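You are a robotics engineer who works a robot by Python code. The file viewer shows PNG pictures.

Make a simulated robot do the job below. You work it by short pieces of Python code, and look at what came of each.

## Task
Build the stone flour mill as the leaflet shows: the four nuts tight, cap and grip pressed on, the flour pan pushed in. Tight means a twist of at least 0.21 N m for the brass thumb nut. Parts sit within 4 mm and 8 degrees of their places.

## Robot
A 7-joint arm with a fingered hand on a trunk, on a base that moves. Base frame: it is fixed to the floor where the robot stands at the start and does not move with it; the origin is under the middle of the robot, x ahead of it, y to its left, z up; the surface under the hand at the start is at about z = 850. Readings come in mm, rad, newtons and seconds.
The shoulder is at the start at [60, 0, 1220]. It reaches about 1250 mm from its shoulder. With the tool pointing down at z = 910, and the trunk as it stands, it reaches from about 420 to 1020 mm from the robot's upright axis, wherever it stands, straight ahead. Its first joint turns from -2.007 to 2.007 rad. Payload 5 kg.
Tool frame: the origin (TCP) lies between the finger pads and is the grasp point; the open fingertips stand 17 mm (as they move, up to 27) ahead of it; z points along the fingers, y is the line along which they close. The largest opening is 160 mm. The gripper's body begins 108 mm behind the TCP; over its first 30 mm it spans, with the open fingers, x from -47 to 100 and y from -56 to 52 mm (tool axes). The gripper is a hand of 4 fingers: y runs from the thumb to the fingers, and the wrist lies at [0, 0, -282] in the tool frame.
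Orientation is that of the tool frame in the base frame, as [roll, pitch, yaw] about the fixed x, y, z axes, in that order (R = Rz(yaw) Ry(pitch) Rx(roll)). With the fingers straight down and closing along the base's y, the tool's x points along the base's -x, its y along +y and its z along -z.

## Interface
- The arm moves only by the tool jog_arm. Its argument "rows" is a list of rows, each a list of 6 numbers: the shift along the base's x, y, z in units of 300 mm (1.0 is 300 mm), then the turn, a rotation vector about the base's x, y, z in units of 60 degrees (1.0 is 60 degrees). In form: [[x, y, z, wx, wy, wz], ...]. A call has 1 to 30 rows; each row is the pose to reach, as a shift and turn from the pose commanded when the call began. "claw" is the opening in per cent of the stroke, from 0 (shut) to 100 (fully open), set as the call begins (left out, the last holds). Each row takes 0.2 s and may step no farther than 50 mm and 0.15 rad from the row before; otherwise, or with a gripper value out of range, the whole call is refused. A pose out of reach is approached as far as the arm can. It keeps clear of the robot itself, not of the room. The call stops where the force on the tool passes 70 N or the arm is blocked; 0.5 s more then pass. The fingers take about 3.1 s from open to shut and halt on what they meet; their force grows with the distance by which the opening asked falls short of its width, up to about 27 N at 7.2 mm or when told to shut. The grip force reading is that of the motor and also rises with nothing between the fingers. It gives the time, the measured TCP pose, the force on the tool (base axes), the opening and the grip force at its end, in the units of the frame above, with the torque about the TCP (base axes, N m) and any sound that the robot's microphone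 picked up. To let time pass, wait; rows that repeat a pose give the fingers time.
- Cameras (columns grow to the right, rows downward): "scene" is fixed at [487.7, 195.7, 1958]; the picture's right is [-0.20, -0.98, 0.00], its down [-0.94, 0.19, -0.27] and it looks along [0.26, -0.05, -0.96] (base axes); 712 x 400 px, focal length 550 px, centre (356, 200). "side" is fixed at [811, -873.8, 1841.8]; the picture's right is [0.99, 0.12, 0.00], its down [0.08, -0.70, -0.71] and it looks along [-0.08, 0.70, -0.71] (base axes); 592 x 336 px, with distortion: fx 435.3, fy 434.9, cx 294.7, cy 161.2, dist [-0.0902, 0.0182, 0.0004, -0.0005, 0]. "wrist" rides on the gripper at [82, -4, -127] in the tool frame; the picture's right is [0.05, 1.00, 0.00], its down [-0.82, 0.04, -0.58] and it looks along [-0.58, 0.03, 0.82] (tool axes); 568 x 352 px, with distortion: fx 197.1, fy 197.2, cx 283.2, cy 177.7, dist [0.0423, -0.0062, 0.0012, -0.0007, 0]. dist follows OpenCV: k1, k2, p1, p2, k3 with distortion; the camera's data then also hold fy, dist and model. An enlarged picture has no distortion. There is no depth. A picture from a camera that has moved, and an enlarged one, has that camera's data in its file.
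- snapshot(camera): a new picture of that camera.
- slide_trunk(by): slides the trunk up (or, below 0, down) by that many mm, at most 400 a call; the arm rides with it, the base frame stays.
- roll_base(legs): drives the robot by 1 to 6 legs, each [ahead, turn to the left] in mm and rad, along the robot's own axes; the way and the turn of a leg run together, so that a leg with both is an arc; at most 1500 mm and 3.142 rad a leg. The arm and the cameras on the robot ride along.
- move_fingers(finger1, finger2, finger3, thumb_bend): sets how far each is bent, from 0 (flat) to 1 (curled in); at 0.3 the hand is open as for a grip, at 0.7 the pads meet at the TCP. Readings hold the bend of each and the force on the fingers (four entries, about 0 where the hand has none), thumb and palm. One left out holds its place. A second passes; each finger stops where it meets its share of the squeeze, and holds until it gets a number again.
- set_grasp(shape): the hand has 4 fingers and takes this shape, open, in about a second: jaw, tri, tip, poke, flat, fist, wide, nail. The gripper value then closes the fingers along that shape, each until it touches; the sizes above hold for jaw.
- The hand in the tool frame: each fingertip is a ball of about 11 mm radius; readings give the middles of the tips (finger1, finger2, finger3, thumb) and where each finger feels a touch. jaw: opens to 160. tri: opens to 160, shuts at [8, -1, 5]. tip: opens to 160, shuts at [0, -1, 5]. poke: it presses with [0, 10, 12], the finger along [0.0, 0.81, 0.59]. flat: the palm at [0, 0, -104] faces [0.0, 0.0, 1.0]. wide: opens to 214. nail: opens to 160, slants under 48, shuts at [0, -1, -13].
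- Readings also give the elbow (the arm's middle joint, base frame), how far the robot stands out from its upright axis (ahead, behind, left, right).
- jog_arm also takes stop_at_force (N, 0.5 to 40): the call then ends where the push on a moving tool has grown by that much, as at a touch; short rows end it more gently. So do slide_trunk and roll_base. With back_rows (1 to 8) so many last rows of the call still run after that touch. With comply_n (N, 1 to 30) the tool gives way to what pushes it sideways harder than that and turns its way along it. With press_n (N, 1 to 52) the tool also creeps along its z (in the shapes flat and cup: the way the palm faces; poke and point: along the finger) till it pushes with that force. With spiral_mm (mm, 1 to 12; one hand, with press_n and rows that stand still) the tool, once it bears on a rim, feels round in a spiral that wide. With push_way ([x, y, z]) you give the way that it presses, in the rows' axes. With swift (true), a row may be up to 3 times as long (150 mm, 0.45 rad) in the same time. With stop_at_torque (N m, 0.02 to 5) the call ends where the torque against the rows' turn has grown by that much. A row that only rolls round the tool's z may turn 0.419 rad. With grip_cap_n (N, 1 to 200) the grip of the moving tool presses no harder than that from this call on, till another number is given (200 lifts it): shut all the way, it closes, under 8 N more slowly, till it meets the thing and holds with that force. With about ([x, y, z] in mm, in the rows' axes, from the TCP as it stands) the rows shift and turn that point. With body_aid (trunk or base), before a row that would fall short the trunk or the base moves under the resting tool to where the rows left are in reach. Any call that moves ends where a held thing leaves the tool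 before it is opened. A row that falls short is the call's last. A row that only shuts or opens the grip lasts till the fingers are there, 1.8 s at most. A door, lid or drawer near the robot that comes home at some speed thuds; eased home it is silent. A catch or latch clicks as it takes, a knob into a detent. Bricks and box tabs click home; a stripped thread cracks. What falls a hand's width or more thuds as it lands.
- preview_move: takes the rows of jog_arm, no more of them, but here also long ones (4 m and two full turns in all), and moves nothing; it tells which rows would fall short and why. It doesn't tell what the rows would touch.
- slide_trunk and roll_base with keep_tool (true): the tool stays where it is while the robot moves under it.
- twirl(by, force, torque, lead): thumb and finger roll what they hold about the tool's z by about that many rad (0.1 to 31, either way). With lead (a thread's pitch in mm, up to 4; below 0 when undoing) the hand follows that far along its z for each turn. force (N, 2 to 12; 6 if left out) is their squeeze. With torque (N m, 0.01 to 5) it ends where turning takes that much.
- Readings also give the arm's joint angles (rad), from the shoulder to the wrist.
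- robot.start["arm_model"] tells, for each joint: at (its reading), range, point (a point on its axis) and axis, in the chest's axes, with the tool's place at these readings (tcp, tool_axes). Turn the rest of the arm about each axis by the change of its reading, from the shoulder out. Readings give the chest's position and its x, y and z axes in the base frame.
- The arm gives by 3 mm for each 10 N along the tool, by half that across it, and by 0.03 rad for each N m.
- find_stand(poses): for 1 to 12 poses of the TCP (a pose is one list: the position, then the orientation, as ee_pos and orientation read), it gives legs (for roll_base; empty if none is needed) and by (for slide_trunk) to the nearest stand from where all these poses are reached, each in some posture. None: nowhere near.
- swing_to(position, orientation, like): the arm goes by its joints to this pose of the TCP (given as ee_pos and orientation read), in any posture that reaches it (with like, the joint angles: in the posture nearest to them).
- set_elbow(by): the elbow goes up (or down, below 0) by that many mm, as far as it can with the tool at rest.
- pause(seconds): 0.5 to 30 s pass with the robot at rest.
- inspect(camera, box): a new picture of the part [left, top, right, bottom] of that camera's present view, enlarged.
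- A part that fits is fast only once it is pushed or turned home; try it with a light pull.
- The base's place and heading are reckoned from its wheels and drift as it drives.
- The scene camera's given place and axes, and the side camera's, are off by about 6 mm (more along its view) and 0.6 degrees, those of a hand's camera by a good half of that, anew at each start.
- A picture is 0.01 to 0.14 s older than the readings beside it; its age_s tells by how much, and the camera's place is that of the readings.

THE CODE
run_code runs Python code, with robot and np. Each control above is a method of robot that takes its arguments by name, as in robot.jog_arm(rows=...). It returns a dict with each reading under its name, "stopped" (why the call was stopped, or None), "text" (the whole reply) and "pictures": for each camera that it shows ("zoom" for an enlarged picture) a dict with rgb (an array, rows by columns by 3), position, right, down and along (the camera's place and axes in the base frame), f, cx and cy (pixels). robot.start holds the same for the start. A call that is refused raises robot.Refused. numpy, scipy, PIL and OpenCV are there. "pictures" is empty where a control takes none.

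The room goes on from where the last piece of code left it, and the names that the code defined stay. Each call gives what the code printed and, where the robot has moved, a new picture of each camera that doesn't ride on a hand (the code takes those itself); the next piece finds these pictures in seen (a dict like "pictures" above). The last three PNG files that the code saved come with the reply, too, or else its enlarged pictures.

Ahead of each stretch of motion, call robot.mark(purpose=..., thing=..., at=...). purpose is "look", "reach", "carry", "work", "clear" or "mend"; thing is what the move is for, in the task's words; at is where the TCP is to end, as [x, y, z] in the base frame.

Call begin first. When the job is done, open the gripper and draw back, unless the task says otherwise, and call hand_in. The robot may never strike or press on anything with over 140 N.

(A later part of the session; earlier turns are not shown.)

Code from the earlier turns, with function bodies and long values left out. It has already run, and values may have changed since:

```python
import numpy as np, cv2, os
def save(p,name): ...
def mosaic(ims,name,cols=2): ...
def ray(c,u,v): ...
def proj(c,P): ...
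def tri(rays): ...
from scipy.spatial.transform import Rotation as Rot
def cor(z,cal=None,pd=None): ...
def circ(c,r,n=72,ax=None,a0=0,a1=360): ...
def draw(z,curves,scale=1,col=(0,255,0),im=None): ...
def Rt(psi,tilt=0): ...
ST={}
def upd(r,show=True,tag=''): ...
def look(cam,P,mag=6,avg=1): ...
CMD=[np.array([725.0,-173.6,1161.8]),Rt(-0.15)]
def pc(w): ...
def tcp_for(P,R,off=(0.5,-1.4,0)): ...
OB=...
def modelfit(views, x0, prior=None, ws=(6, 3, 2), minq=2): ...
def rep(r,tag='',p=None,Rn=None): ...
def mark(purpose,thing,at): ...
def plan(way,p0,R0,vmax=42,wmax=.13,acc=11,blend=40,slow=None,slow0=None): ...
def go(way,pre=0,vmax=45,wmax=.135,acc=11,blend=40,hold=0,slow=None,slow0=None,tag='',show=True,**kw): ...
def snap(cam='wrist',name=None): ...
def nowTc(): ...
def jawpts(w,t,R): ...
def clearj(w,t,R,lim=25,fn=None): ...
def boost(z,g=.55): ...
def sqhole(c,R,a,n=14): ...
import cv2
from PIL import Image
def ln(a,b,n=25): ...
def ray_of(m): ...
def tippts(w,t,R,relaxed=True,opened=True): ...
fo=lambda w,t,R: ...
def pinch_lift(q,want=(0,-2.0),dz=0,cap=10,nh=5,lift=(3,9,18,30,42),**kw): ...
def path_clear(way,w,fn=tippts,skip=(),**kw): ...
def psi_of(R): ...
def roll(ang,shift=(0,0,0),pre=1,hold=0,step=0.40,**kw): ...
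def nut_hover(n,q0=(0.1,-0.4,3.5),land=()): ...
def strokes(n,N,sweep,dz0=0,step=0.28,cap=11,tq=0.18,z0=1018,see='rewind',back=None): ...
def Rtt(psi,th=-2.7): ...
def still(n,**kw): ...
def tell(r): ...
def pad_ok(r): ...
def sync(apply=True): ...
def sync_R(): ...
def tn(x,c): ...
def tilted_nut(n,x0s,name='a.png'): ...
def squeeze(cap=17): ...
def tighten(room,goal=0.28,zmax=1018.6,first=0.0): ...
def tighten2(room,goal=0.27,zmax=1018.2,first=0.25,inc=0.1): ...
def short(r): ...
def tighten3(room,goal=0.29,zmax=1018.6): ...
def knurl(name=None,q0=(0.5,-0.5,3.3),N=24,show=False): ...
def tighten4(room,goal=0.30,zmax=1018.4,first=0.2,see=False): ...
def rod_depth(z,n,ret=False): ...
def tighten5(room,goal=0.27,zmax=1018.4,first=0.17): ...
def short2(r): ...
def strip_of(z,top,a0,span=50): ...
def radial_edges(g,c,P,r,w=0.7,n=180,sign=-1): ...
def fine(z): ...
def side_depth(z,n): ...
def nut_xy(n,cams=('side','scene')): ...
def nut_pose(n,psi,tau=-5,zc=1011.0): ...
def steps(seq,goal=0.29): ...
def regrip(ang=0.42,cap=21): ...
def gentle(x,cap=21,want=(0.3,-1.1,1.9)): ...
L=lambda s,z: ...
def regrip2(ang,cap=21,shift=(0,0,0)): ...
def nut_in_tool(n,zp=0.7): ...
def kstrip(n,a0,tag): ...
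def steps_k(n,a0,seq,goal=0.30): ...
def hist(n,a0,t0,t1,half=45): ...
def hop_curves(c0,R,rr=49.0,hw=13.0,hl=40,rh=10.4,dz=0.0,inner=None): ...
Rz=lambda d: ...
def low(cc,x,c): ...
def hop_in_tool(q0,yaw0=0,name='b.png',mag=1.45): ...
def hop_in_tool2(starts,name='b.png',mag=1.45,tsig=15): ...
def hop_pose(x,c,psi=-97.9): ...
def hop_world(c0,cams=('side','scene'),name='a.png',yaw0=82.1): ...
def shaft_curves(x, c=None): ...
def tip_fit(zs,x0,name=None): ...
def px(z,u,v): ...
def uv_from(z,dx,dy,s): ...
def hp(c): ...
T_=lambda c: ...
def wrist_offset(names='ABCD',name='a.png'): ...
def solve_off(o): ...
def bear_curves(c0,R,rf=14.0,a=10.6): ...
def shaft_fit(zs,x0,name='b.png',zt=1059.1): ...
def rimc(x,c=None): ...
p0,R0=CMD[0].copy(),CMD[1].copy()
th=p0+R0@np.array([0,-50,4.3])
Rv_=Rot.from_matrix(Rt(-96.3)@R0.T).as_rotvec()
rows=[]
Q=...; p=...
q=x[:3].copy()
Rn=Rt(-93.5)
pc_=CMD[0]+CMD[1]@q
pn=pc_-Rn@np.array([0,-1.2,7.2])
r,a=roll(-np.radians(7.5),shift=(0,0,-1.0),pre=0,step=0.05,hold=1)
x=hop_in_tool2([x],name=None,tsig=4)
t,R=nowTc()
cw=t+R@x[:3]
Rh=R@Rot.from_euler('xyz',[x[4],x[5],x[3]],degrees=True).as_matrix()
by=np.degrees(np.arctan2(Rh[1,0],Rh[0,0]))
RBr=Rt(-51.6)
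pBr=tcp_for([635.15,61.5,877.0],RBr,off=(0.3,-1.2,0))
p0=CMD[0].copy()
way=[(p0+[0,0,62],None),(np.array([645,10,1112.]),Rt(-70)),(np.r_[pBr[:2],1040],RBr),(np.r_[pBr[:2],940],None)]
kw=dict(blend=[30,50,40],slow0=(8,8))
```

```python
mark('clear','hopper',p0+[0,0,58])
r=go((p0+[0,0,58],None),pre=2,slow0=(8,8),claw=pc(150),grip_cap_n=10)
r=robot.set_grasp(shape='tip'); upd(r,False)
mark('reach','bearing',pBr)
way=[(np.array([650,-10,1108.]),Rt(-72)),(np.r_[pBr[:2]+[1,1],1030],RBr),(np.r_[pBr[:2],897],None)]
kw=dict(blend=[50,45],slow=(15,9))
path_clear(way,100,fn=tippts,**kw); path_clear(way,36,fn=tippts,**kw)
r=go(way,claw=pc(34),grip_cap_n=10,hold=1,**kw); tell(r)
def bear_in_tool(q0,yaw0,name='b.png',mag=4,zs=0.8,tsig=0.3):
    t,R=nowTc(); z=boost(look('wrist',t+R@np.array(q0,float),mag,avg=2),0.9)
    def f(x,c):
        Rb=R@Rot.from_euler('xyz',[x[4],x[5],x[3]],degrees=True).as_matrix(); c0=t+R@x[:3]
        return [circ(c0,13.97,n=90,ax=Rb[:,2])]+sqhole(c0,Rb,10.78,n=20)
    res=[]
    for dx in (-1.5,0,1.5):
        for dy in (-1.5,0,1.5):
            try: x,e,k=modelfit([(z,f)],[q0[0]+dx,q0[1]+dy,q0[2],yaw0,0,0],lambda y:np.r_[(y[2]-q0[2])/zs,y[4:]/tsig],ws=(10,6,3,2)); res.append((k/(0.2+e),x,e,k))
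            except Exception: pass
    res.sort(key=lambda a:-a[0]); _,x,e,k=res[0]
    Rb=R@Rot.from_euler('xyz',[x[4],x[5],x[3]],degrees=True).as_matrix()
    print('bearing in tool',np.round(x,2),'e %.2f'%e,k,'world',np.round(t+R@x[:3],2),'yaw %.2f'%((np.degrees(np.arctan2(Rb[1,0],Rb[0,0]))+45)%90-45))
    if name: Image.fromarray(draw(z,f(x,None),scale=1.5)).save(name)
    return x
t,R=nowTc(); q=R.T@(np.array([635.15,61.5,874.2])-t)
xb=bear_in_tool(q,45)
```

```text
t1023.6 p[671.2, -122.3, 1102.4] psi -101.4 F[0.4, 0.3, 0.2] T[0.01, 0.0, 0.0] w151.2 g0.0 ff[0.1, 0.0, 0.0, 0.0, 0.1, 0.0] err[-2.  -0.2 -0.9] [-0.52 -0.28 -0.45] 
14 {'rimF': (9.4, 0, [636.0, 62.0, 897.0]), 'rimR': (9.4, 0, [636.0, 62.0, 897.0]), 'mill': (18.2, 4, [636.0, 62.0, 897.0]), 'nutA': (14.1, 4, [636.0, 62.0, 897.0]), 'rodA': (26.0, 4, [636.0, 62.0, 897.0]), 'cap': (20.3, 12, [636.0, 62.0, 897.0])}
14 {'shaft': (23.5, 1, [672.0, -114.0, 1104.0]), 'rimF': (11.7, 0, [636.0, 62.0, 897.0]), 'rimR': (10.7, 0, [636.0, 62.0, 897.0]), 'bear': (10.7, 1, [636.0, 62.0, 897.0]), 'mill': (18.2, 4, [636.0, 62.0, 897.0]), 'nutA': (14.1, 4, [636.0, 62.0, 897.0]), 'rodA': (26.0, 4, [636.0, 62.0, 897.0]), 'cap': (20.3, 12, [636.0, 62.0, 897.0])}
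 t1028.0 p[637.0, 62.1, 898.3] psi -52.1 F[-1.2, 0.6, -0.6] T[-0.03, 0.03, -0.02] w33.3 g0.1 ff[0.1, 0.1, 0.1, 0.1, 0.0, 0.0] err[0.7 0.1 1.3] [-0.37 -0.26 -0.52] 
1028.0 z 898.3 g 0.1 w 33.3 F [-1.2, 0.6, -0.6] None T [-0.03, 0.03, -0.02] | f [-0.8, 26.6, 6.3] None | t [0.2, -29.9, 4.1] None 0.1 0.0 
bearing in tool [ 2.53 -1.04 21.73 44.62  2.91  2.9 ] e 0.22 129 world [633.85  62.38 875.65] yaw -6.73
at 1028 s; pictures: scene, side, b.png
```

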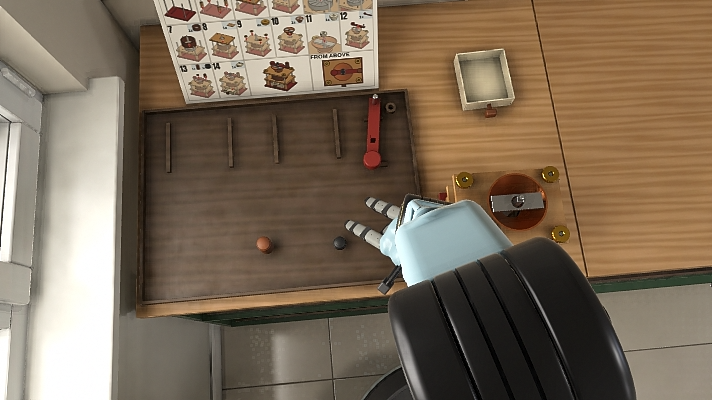

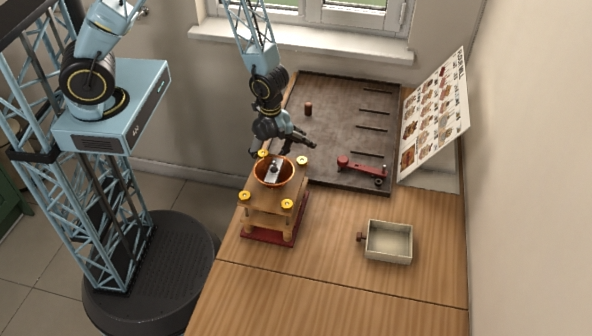

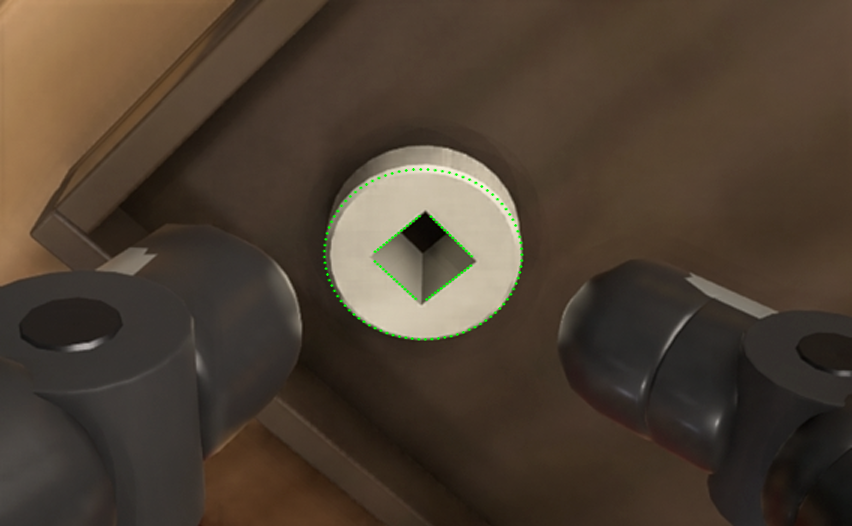

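```python
def bear_model(c0,Rb,cam,th=6.0,a=10.78,ro=14.0,ch=0.7):
    ax=Rb[:,2]; v=cam-c0; e1=v-ax*(ax@v); e1/=np.linalg.norm(e1); e2=np.cross(ax,e1)
    arc=lambda d,r,a0,a1,n: c0+ax*d+r*(np.outer(np.cos(np.radians(np.linspace(a0,a1,n))),e1)+np.outer(np.sin(np.radians(np.linspace(a0,a1,n))),e2))
    return [arc(ch*0.6,ro-0.15,100,260,50),arc(th,ro,-70,70,40),arc(ch,ro,-60,60,30)]+sqhole(c0,Rb,a,n=22)
def bear_in_tool(q0,yaw0,name='b.png',mag=4,zs=0.8,tsig=0.05,free=False,t0=(0,0)):
    t,R=nowTc(); z=boost(look('wrist',t+R@np.array(q0,float),mag,avg=2),0.9); cam=cor(z)['position']
    def f(x,c):
        Rb=R@Rot.from_euler('xyz',[x[4],x[5],x[3]],degrees=True).as_matrix(); c0=t+R@x[:3]
        return bear_model(c0,Rb,cam,*(x[6:] if free else BD))
    res=[]
    for dx in (-1.5,0,1.5):
        for dy in (-1.5,0,1.5):
            try: x,e,k=modelfit([(z,f)],[q0[0]+dx,q0[1]+dy,q0[2],yaw0,*t0]+(list(BD) if free else []),lambda y:np.r_[(y[2]-q0[2])/zs,(y[4:6]-t0)/tsig],ws=(10,6,3,2)); res.append((k/(0.2+e),x,e,k))
            except Exception: pass
    res.sort(key=lambda a:-a[0]); _,x,e,k=res[0]
    Rb=R@Rot.from_euler('xyz',[x[4],x[5],x[3]],degrees=True).as_matrix()
    print('bearing in tool',np.round(x,2),'e %.2f'%e,k,'world',np.round(t+R@x[:3],2),'yaw %.2f'%((np.degrees(np.arctan2(Rb[1,0],Rb[0,0]))+45)%90-45),'axis',np.round(np.degrees(-Rb[:2,2]),2))
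    if name: Image.fromarray(draw(z,f(x,None),scale=1.5)).save(name)
    return x
BD=[6.0,10.78,14.0]
xb=bear_in_tool([1.5,-1,23.5],45,free=True,zs=0.1,t0=(0,0.4))
print(np.round(q,2), CMD[0])
P_=tri([ray_of for ray_of in []]) if False else None
```

```text
bearing in tool [ 1.63 -0.98 23.5  44.42  0.    0.41  7.37 10.76 14.07] e 0.23 192 world [634.47  61.7  873.89] yaw -6.55 axis [-0.31 -0.17]
[ 1.05 -0.56 23.19] [636.28  62.01 897.  ]
at 1028 s; pictures: b.png
```

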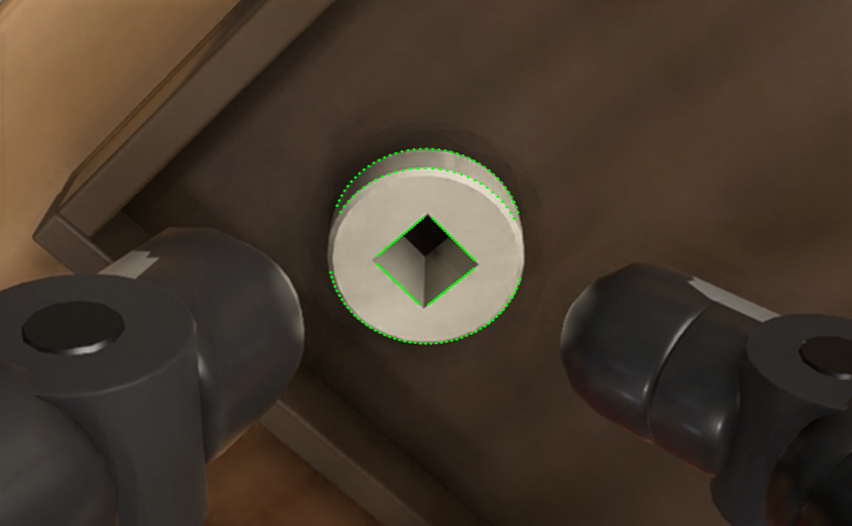

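```python
BD=[7.4,10.76,14.07]
d=CMD[1]@(xb[:3]-np.array([0.1,-1.6,3.0])); p0=CMD[0].copy()
r=go([(p0+[d[0],d[1],-4],None),(p0+d,None)],blend=3,vmax=5,acc=3,stop_at_force=2.5); tell(r)
if r['stopped']: sync()
xb=bear_in_tool([0.1,-1.5,3.0],44.5,zs=0.6,t0=(0,0.4))
```

```text
 t1029.9 p[636.6, 63.9, 876.9] psi -52.1 F[-0.2, 0.8, 0.5] T[0.01, 0.03, 0.02] w33.3 g0.1 ff[0.1, 0.0, 0.1, 0.0, 0.4, 0.0] err[0.8 0.3 0.4] [-0.33 -0.23 -0.52] STOP: stopped in row 5: the force on the tool changed by as much as was asked; the commanded pose now lies on the row's line, as far along as the tool got touch: [-, -, -, [7.7, -32.9, 19.4]] | stopped in row 5: the force on the tool changed by as much as was asked; the commanded pose now lies on the row's line, as far along as the tool got
1029.9 z 876.9 g 0.1 w 33.3 F [-0.2, 0.8, 0.5] None T [0.01, 0.03, 0.02] | f [-0.8, 26.6, 6.3] None | t [0.4, -28.6, 3.7] [7.7, -32.9, 19.4] 0.0 0.4 stopped in row 5: the force on the tool changed by as much as was asked; the commanded pose now lies on the row's line, as far along as the tool got
sync: p-CMD [-0.64 -0.22 -0.  ] rot [-0.65 -0.63 -0.39]
bearing in tool [-0.41 -1.01  2.89 44.5   0.    0.41] e 0.24 191 world [635.7   61.35 873.64] yaw -6.73 axis [-0.23 -0.17]
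at 1030 s; pictures: scene, side, b.png
```

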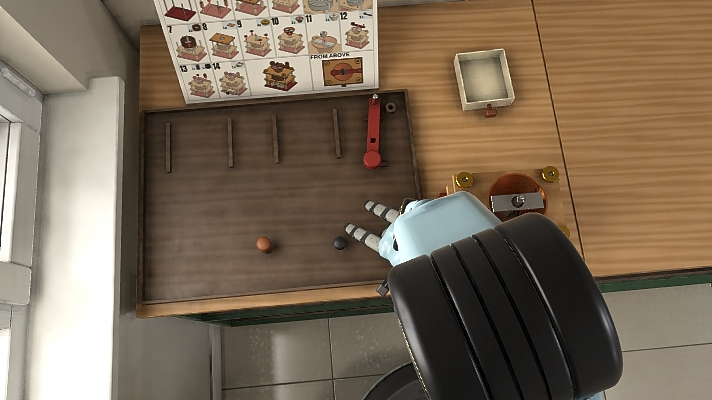

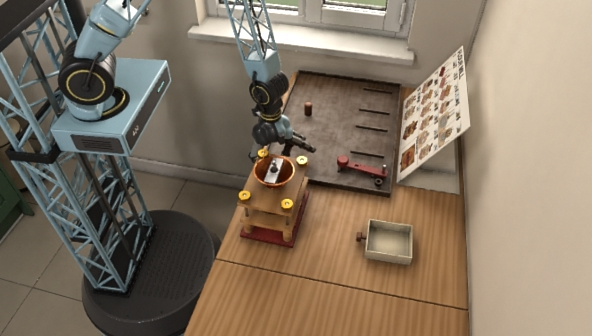

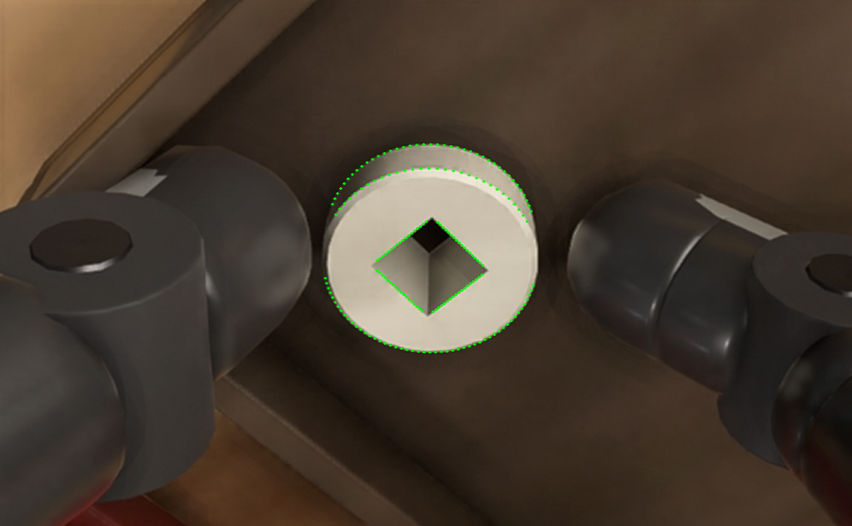

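```python
mark('carry','bearing',[673.5,-118.5,1075])
r=pinch_lift(xb[:3],want=(0,-1.0),dz=0.4,cap=10,nh=4); tell(r)
xb=bear_in_tool([0.1,-1.0,3.2],44.5,zs=1.0,tsig=3,t0=(0,0.4))
zs_=[boost(look(c_,[673,-119,1062],12,avg=3),0.8) for c_ in('scene','side')]
xs=shaft_fit(zs_,[673.6,-118.3,-8.8],name='a.png')
```

```text
t1032.8 p[634.9, 63.7, 918.3] psi -52.2 F[-0.1, -0.1, 0.3] T[0.0, -0.01, -0.04] w23.4 g9.7 ff[0.1, 9.4, 0.0, 0.1, 9.3, 0.1] touch: [-, [-0.1, 13.9, 5.9], -, [-0.7, -14.5, 4.2]]
1032.8 z 918.3 g 9.7 w 23.4 F [-0.1, -0.1, 0.3] None T [0.0, -0.01, -0.04] | f [0.1, 20.6, 6.0] [-0.1, 13.9, 5.9] | t [0.6, -24.2, 4.2] [-0.7, -14.5, 4.2] 9.4 9.3 
bearing in tool [-0.52  0.71  2.56 43.77  0.97 -0.38] e 0.23 184 world [635.58  64.56 916.84] yaw -5.99 axis [0.63 0.5 ]
shaft [ 672.83 -117.15    1.34    4.32    2.49] e 0.68 122
at 1033 s; pictures: scene, side, b.png, a.png
```

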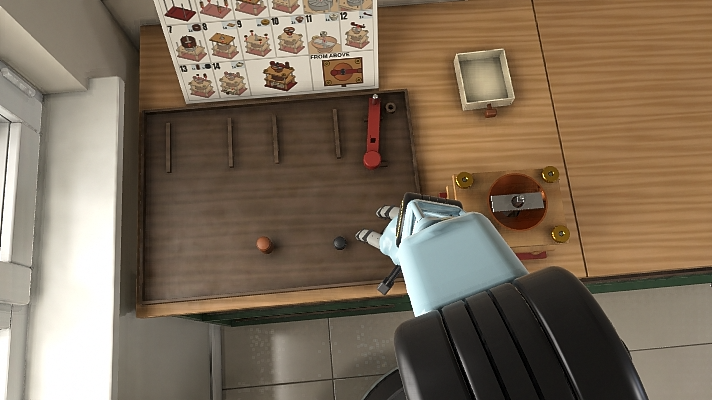

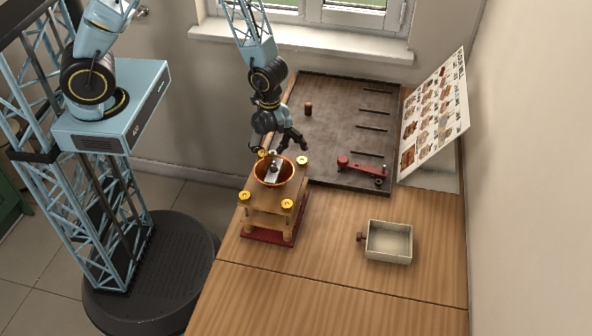

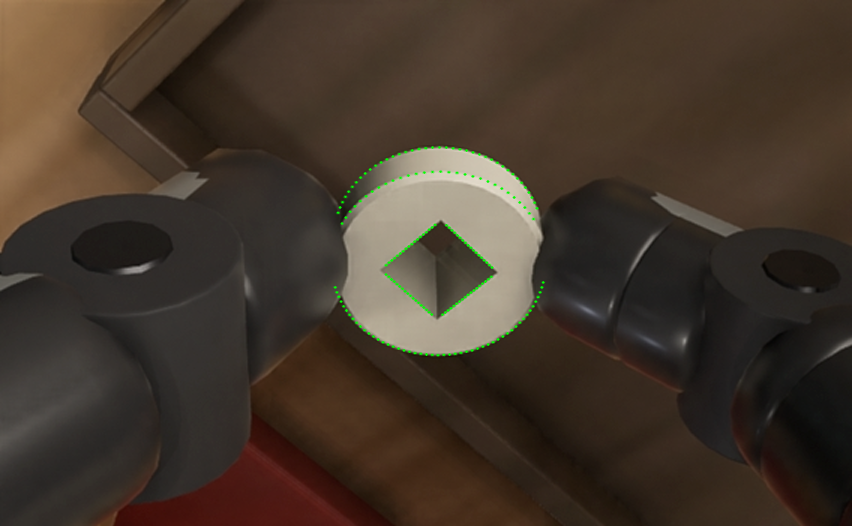

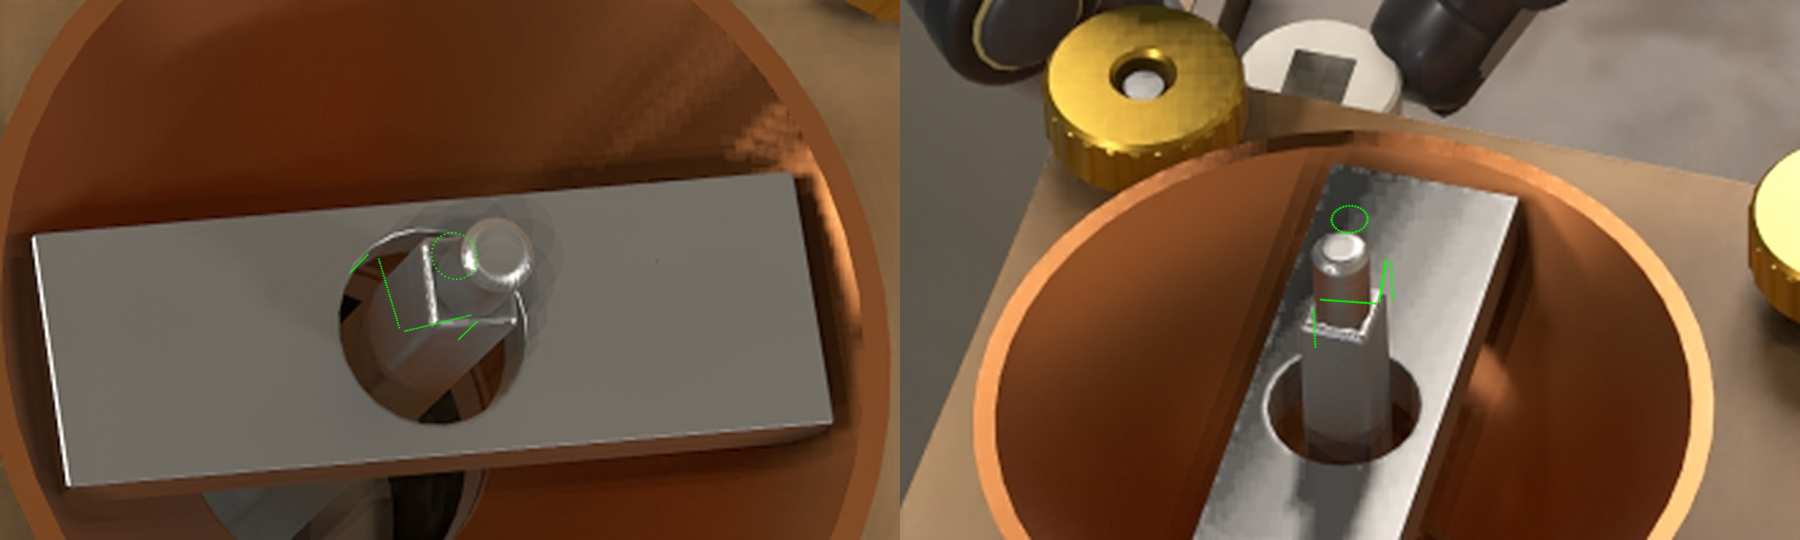

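```python
c1,c2=cor(zs_[0]),cor(zs_[1])
tp,_=tri([ray(c1,499*712/900,254*400/540),ray(c2,(1342-900)*592/900,245*336/540)]); print('tip',np.round(tp,2),_)
for y0 in (-8,-13): xs=shaft_fit(zs_,[tp[0],tp[1],y0],name='a.png')
f=lambda y,c: hop_curves(np.r_[y[:2],y[3]],Rz(y[2]),52.0,14.26,40,10.47,0,inner=49.07)
yh,e,k=modelfit([(z,f) for z in zs_],[671.8,-122.1,82.5,1040.3],None,ws=(8,4,2)); print('hopper',np.round(yh,2),e,k)
```

```text
tip [ 672.3  -122.08 1069.37] [np.float64(0.30643581652754165), np.float64(0.30643581652768936)]
shaft [ 672.15 -121.97   -8.83    4.06    2.8 ] e 0.46 207
shaft [ 672.15 -121.97   -8.77    4.06    2.8 ] e 0.43 206
hopper [ 671.85 -122.92   82.25 1040.14] 0.48327820644278346 371
at 1033 s; pictures: a.png
```

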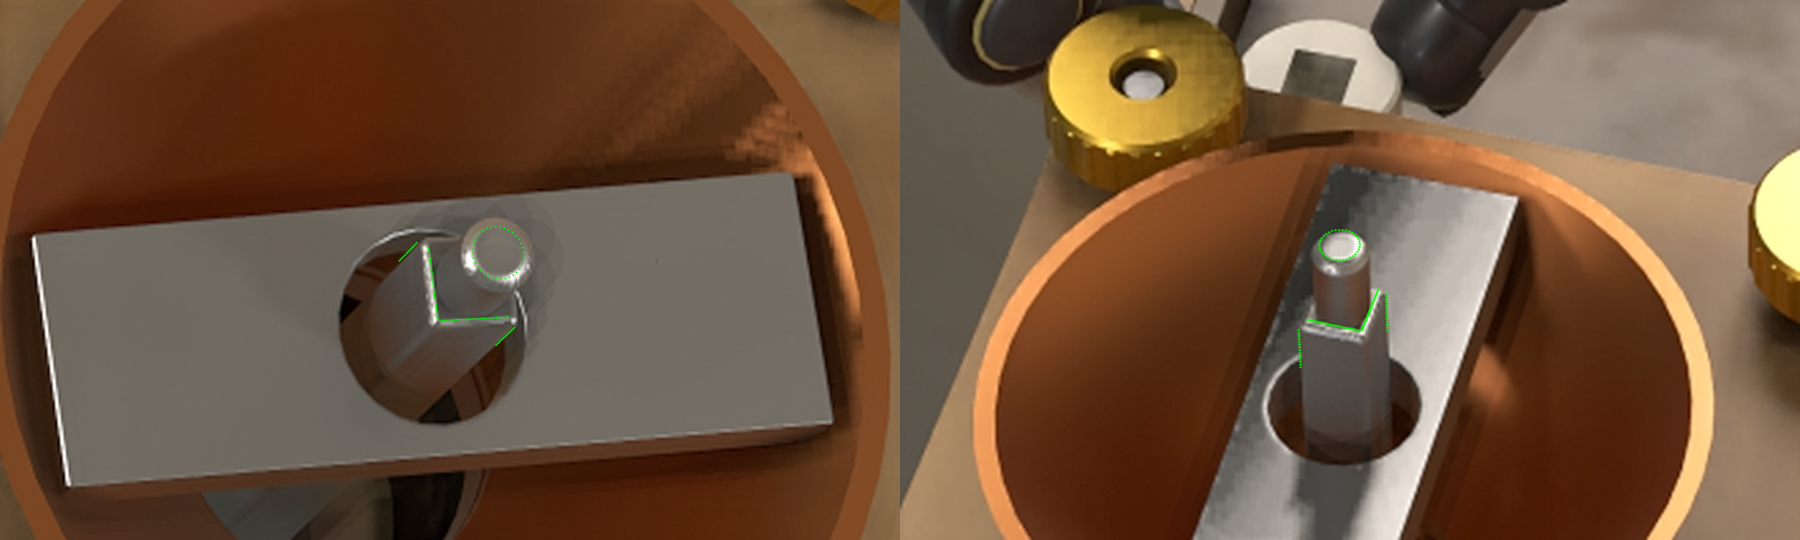

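```python
s=snap('scene'); d=snap('side'); w=snap('wrist')
mosaic([cv2.resize(s['rgb'],(1068,600)),cv2.resize(d['rgb'],(1057,600))],'a.png',cols=1)
save(cv2.resize(w['rgb'],None,fx=2,fy=2,interpolation=cv2.INTER_CUBIC),'b.png')
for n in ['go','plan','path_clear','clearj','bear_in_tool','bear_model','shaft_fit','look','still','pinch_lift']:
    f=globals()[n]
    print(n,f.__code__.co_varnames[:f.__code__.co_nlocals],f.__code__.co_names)
print(ST['text'])
```

```text
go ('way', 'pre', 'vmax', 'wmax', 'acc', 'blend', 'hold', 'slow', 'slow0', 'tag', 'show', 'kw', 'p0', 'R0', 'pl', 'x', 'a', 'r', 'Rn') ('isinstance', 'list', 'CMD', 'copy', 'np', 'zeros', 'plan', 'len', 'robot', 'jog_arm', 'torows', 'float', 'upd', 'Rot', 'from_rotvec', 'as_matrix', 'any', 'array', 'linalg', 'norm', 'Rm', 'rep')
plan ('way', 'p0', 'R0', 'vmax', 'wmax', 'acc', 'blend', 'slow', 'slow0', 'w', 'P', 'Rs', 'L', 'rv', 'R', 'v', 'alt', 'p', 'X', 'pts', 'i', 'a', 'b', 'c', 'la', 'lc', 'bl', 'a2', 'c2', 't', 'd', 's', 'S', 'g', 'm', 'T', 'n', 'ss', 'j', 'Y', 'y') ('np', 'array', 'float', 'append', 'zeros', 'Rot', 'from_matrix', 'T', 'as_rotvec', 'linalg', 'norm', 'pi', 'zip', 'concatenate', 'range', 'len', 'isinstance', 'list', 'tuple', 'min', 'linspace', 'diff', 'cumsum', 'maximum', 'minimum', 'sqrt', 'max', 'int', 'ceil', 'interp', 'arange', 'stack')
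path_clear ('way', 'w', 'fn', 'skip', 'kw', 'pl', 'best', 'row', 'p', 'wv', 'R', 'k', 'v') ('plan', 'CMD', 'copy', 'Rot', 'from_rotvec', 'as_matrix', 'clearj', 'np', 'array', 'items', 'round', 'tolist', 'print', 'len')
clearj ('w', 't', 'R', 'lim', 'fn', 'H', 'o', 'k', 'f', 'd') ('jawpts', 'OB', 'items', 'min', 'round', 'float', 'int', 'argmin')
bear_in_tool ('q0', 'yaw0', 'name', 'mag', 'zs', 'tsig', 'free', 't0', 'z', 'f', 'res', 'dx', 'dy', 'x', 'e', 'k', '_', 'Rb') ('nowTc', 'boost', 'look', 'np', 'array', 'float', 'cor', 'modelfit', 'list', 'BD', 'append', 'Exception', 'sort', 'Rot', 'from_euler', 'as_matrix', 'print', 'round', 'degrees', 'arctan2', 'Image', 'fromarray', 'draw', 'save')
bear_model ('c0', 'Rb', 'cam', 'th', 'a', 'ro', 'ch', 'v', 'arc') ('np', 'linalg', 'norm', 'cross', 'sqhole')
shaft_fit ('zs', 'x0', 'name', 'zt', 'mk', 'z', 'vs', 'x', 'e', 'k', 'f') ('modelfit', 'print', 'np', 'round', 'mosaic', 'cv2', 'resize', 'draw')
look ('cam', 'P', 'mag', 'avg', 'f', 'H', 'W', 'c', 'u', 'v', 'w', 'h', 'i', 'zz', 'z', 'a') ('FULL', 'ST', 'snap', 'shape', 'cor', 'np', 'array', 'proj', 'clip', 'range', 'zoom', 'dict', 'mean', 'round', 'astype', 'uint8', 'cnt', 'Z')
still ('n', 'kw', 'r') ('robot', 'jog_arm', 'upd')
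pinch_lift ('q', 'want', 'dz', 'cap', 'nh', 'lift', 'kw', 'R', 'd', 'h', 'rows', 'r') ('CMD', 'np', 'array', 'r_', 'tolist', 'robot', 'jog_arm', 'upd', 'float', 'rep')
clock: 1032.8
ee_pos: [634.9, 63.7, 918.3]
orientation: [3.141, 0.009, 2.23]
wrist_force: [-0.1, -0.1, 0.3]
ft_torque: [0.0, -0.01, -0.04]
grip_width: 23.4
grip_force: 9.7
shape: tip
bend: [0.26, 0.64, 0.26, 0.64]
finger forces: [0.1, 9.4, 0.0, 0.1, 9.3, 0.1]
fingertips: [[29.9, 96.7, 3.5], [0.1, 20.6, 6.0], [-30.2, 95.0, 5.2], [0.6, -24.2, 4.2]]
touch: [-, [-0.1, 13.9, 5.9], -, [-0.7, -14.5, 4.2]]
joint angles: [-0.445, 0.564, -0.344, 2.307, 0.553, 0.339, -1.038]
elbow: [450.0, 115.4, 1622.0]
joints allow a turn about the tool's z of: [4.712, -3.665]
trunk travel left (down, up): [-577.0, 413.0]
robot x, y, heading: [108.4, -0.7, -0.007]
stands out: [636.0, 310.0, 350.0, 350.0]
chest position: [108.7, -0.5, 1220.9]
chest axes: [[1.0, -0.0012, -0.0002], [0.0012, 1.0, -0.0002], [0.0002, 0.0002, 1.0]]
at 1033 s; pictures: a.png, b.png
```

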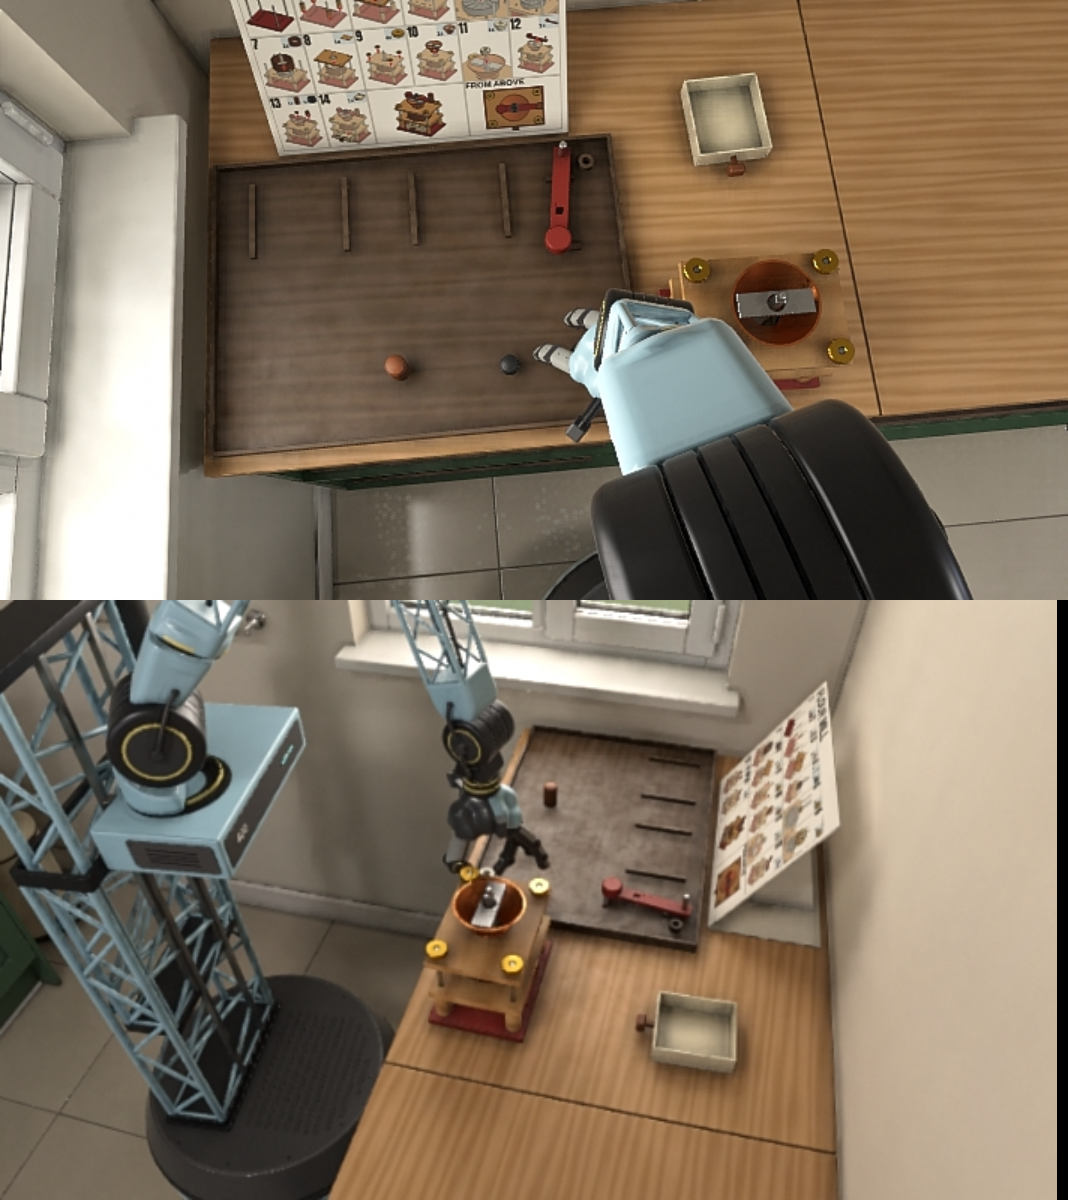

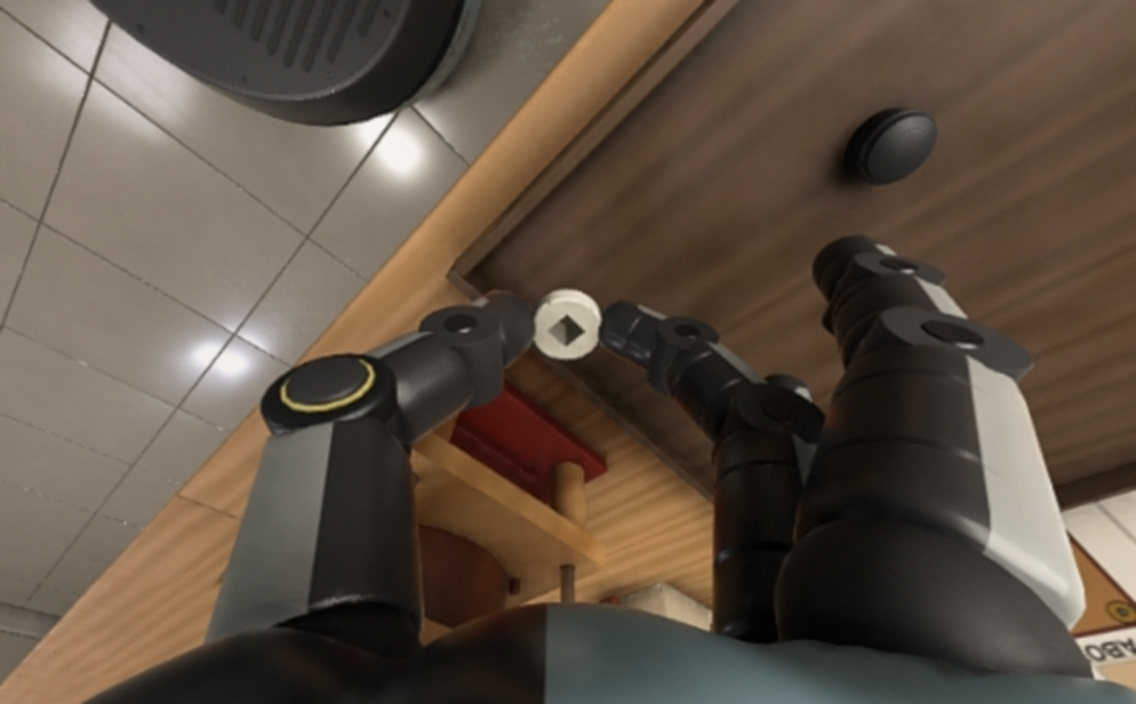

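```python
OB.pop('bear',None)
zs=[boost(look('scene',[672,-122,1060],6,avg=3),0.7),boost(look('side',[672,-122,1060],6,avg=3),0.7)]
print(xs)
xs2=shaft_fit(zs,[672.15,-122.0,-8.8],'b.png')
Rh_=Rt(-53.9)
def bear_tcp(P,R): return np.array(P,float)-R@np.array(xb[:3])
ph=bear_tcp([672.15,-122.0,1091.0],Rh_)
print(ph)
way=[(np.array([636.2,66,1030]),CMD[1].copy()),(np.array([640,40,1112]),Rh_),(ph+[0,8,16],Rh_),(ph,Rh_)]
print(path_clear(way,28))
pl=plan(way,CMD[0],CMD[1],vmax=42,acc=9)
print(len(pl)); print(np.round([p for p,_ in pl],1) if isinstance(pl[0],tuple) else np.round(pl,1))
```

```text
[ 672.15 -121.97   -8.77    4.06    2.8 ]
shaft [ 671.94 -121.74   -3.07    3.93    3.29] e 0.53 212
[ 671.27 -122.   1093.56]
11 {'shaft': (13.1, 1, [671.0, -122.0, 1094.0])}
None
12
[[ 636.2   63.6  928.9]
 [ 636.2   64.1  948.8]
 [ 636.2   64.8  978.1]
 [ 636.4   64.2 1016.3]
 [ 637.5   57.3 1056.6]
 [ 640.    41.8 1094. ]
 [ 646.8    6.7 1111.2]
 [ 654.9  -33.4 1110.8]
 [ 662.5  -70.9 1110.2]
 [ 668.2  -99.5 1108.6]
 [ 671.2 -117.6 1102.1]
 [ 671.3 -122.  1093.6]]
at 1033 s; pictures: b.png
```

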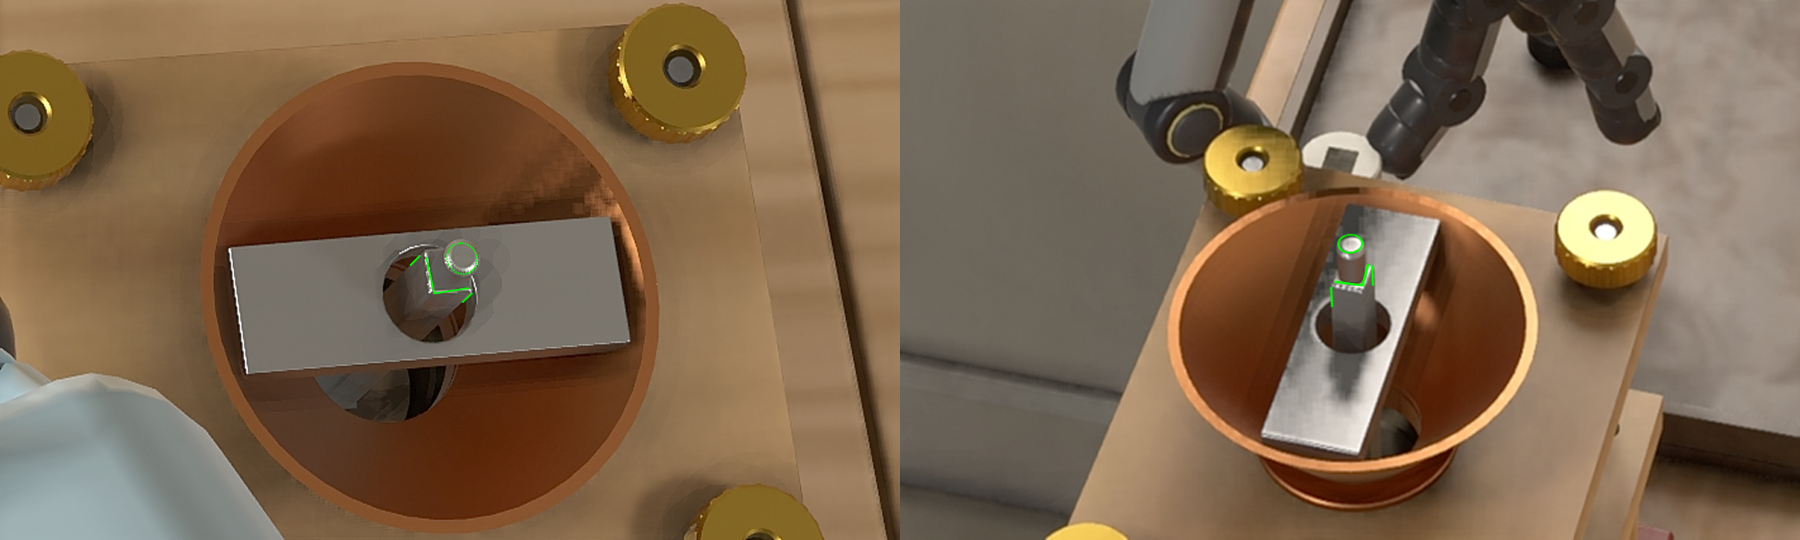

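```python
Rh_=Rt(-52.3)
ph=bear_tcp([672.05,-121.9,1091.5],Rh_)+[1.0,-0.3,0.6]
way=[(np.array([636.2,66,1030]),CMD[1].copy()),(np.array([640,40,1114]),Rh_),(ph+[0,8,18],Rh_),(ph,Rh_)]
mark('carry','bearing',bear_tcp([672,-122.5,1054.5],Rh_))
r=go(way,vmax=40,acc=8,hold=2)
tell(ST)
w=snap('wrist')
zw=look('wrist',[672,-122,1070],4,avg=2); 
zs=[boost(look('scene',[672,-122,1070],6,avg=2),0.7),boost(look('side',[672,-122,1070],6,avg=2),0.7)]
mosaic([cv2.resize(boost(zw,0.7)['rgb'],(900,558)),cv2.resize(w['rgb'],(900,558)),cv2.resize(zs[0]['rgb'],(900,506)),cv2.resize(zs[1]['rgb'],(900,510))],'a.png')
```

```text
t1035.9 p[670.6, -121.8, 1094.0] psi -52.7 F[-0.19, -0.2, -0.52] T[-0.02, -0.01, -0.02] w23.3 g9.7 ff[0.0, 9.2, 0.0, 0.1, 9.1, 0.0] err[-1.6  0.4 -0.7] [-0.11 -0.04 -0.39] touch: [-, [-0.2, 13.2, 6.1], -, [-0.9, -13.8, 3.9]]
1035.9 z 1094.0 g 9.7 w 23.3 F [0.9, 0.3, 0.2] [-0.19, -0.2, -0.52] T [-0.02, -0.01, -0.02] | f [0.1, 20.6, 6.0] [-0.2, 13.2, 6.1] | t [0.6, -24.2, 4.2] [-0.9, -13.8, 3.9] 9.2 9.1
at 1036 s; pictures: scene, side, a.png
```

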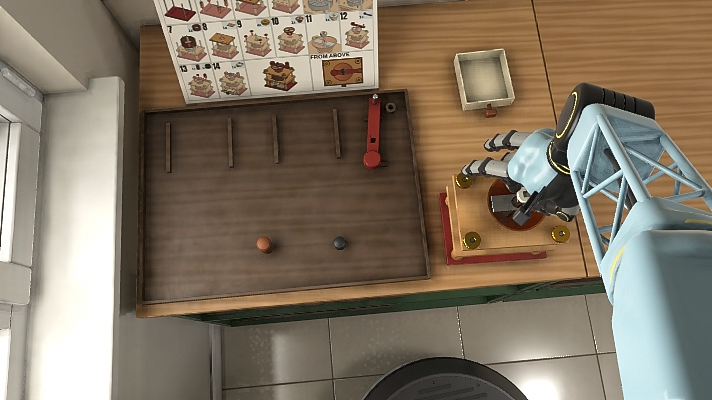

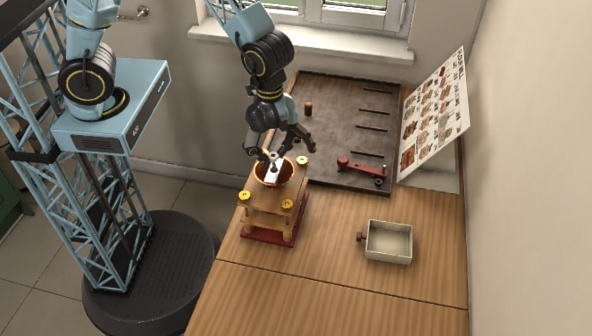

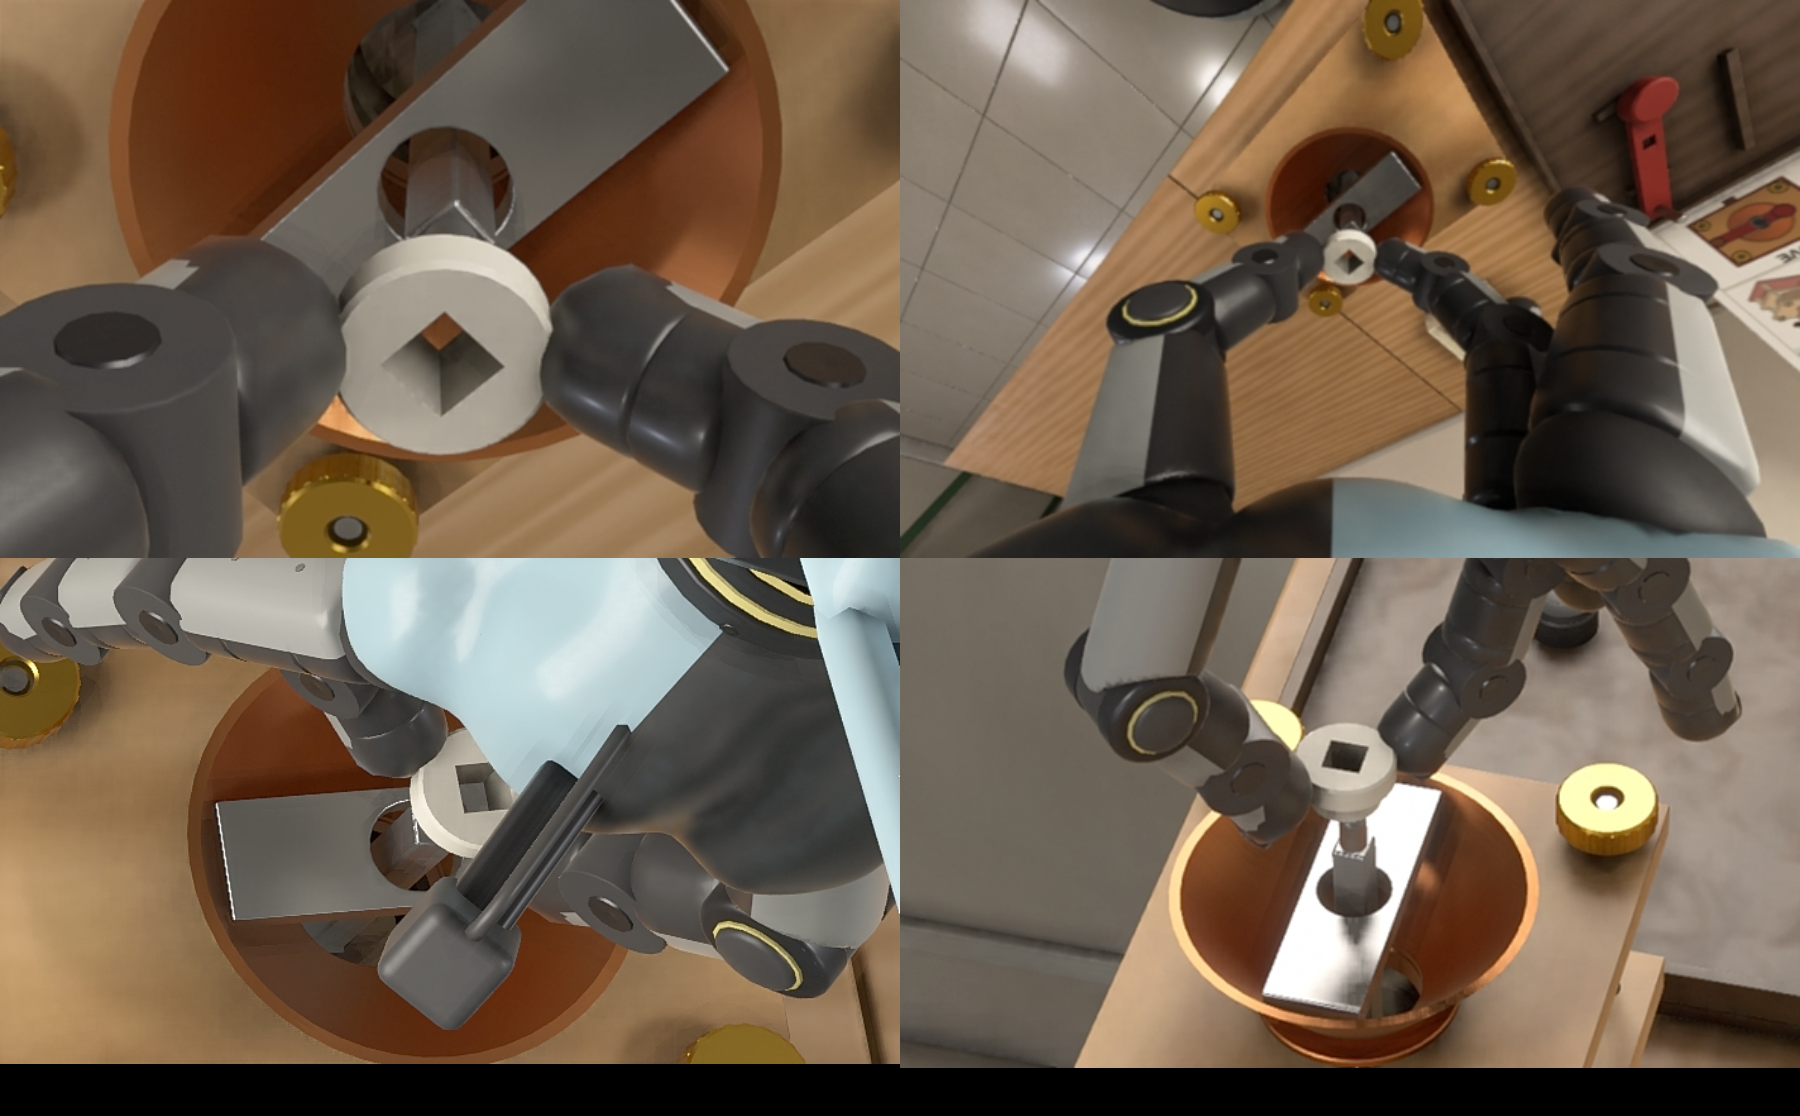

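```python
xb1=bear_in_tool(xb[:3],xb[3],'b.png')
print(xb1)
zw=boost(look('wrist',[672,-122,1056],6,avg=4),0.7)
cw=cor(zw)
t_,R_=nowTc()
print(t_,psi_of(R_))
def sqshaft(c,yaw,zt,z0,a=10.0):
    R=Rz(yaw); K=np.array([[1,1],[1,-1],[-1,-1],[-1,1]])*a/2
    C=[np.array([c[0],c[1],zt])+R@np.r_[k,0] for k in K]
    return [ln(C[i],C[(i+1)%4],20) for i in range(4)]+[ln(C[i],C[i]+[0,0,z0-zt],20) for i in range(4)]
im=draw(zw,sqshaft([672.05,-121.9],-6,1059.1,1030)+[circ([671.85,-122.9,1040.2],10.47)],scale=2)
H,W=im.shape[:2]
raw=cv2.resize(zw['rgb'],None,fx=2,fy=2,interpolation=cv2.INTER_CUBIC)
u,v=proj(cw,np.array([672,-122,1052.]))*2; u=int(u);v=int(v)
mosaic([raw[v-350:v+350,u-350:u+350],im[v-350:v+350,u-350:u+350]],'a.png')
print(zw['rgb'].shape,u,v)
```

```text
bearing in tool [-0.65  0.84  2.67 43.18  0.02 -0.  ] e 0.23 173 world [ 671.55 -123.   1091.54] yaw -5.84 axis [-0.03  0.06]
[-0.65  0.84  2.67 43.18  0.02 -0.  ]
[ 670.49 -122.99 1094.21] -52.65399664779537
Traceback (most recent call last):
  File "code313", line 15, in <module>
    mosaic([raw[v-350:v+350,u-350:u+350],im[v-350:v+350,u-350:u+350]],'a.png')
    ~~~~~~^^^^^^^^^^^^^^^^^^^^^^^^^^^^^^^^^^^^^^^^^^^^^^^^^^^^^^^^^^^^^^^^^^^^
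  File "code2", line 13, in mosaic
    save(M,name)
    ~~~~^^^^^^^^
  File "code1", line 7, in save
    Image.fromarray(p['rgb'] if isinstance(p,dict) else p).save(name)
    ~~~~~~~~~~~~~~~~~~~~~~~~~~~~~~~~~~~~~~~~~~~~~~~~~~~~~~~~~~~^^^^^^
ValueError: cannot write empty image
at 1036 s; pictures: b.png
```

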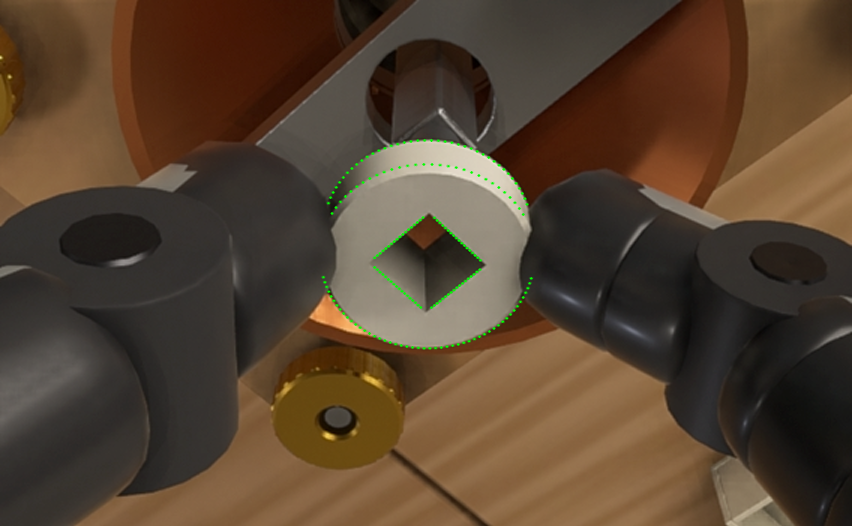

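```python
def crop(z,P,half,scale,curves=None,col=(0,255,0)):
    c=cor(z); u,v=proj(c,np.array(P,float))
    im=cv2.resize(z['rgb'],None,fx=scale,fy=scale,interpolation=cv2.INTER_CUBIC)
    if curves is not None: im=draw(z,curves,scale=scale,im=np.ascontiguousarray(im),col=col)
    u=int((u+.5)*scale); v=int((v+.5)*scale); h=int(half*scale)
    im=cv2.copyMakeBorder(im,h,h,h,h,cv2.BORDER_CONSTANT)
    return im[max(v,0):v+2*h,max(u,0):u+2*h]
cv=sqshaft([672.05,-121.9],-6,1059.1,1030)+[circ([671.85,-122.9,1040.2],10.47)]
mosaic([crop(zw,[672,-122,1052],110,4),crop(zw,[672,-122,1052],110,4,cv)],'a.png')
print(zw['rgb'].shape)
```

```text
(351, 568, 3)
at 1036 s; pictures: a.png
```

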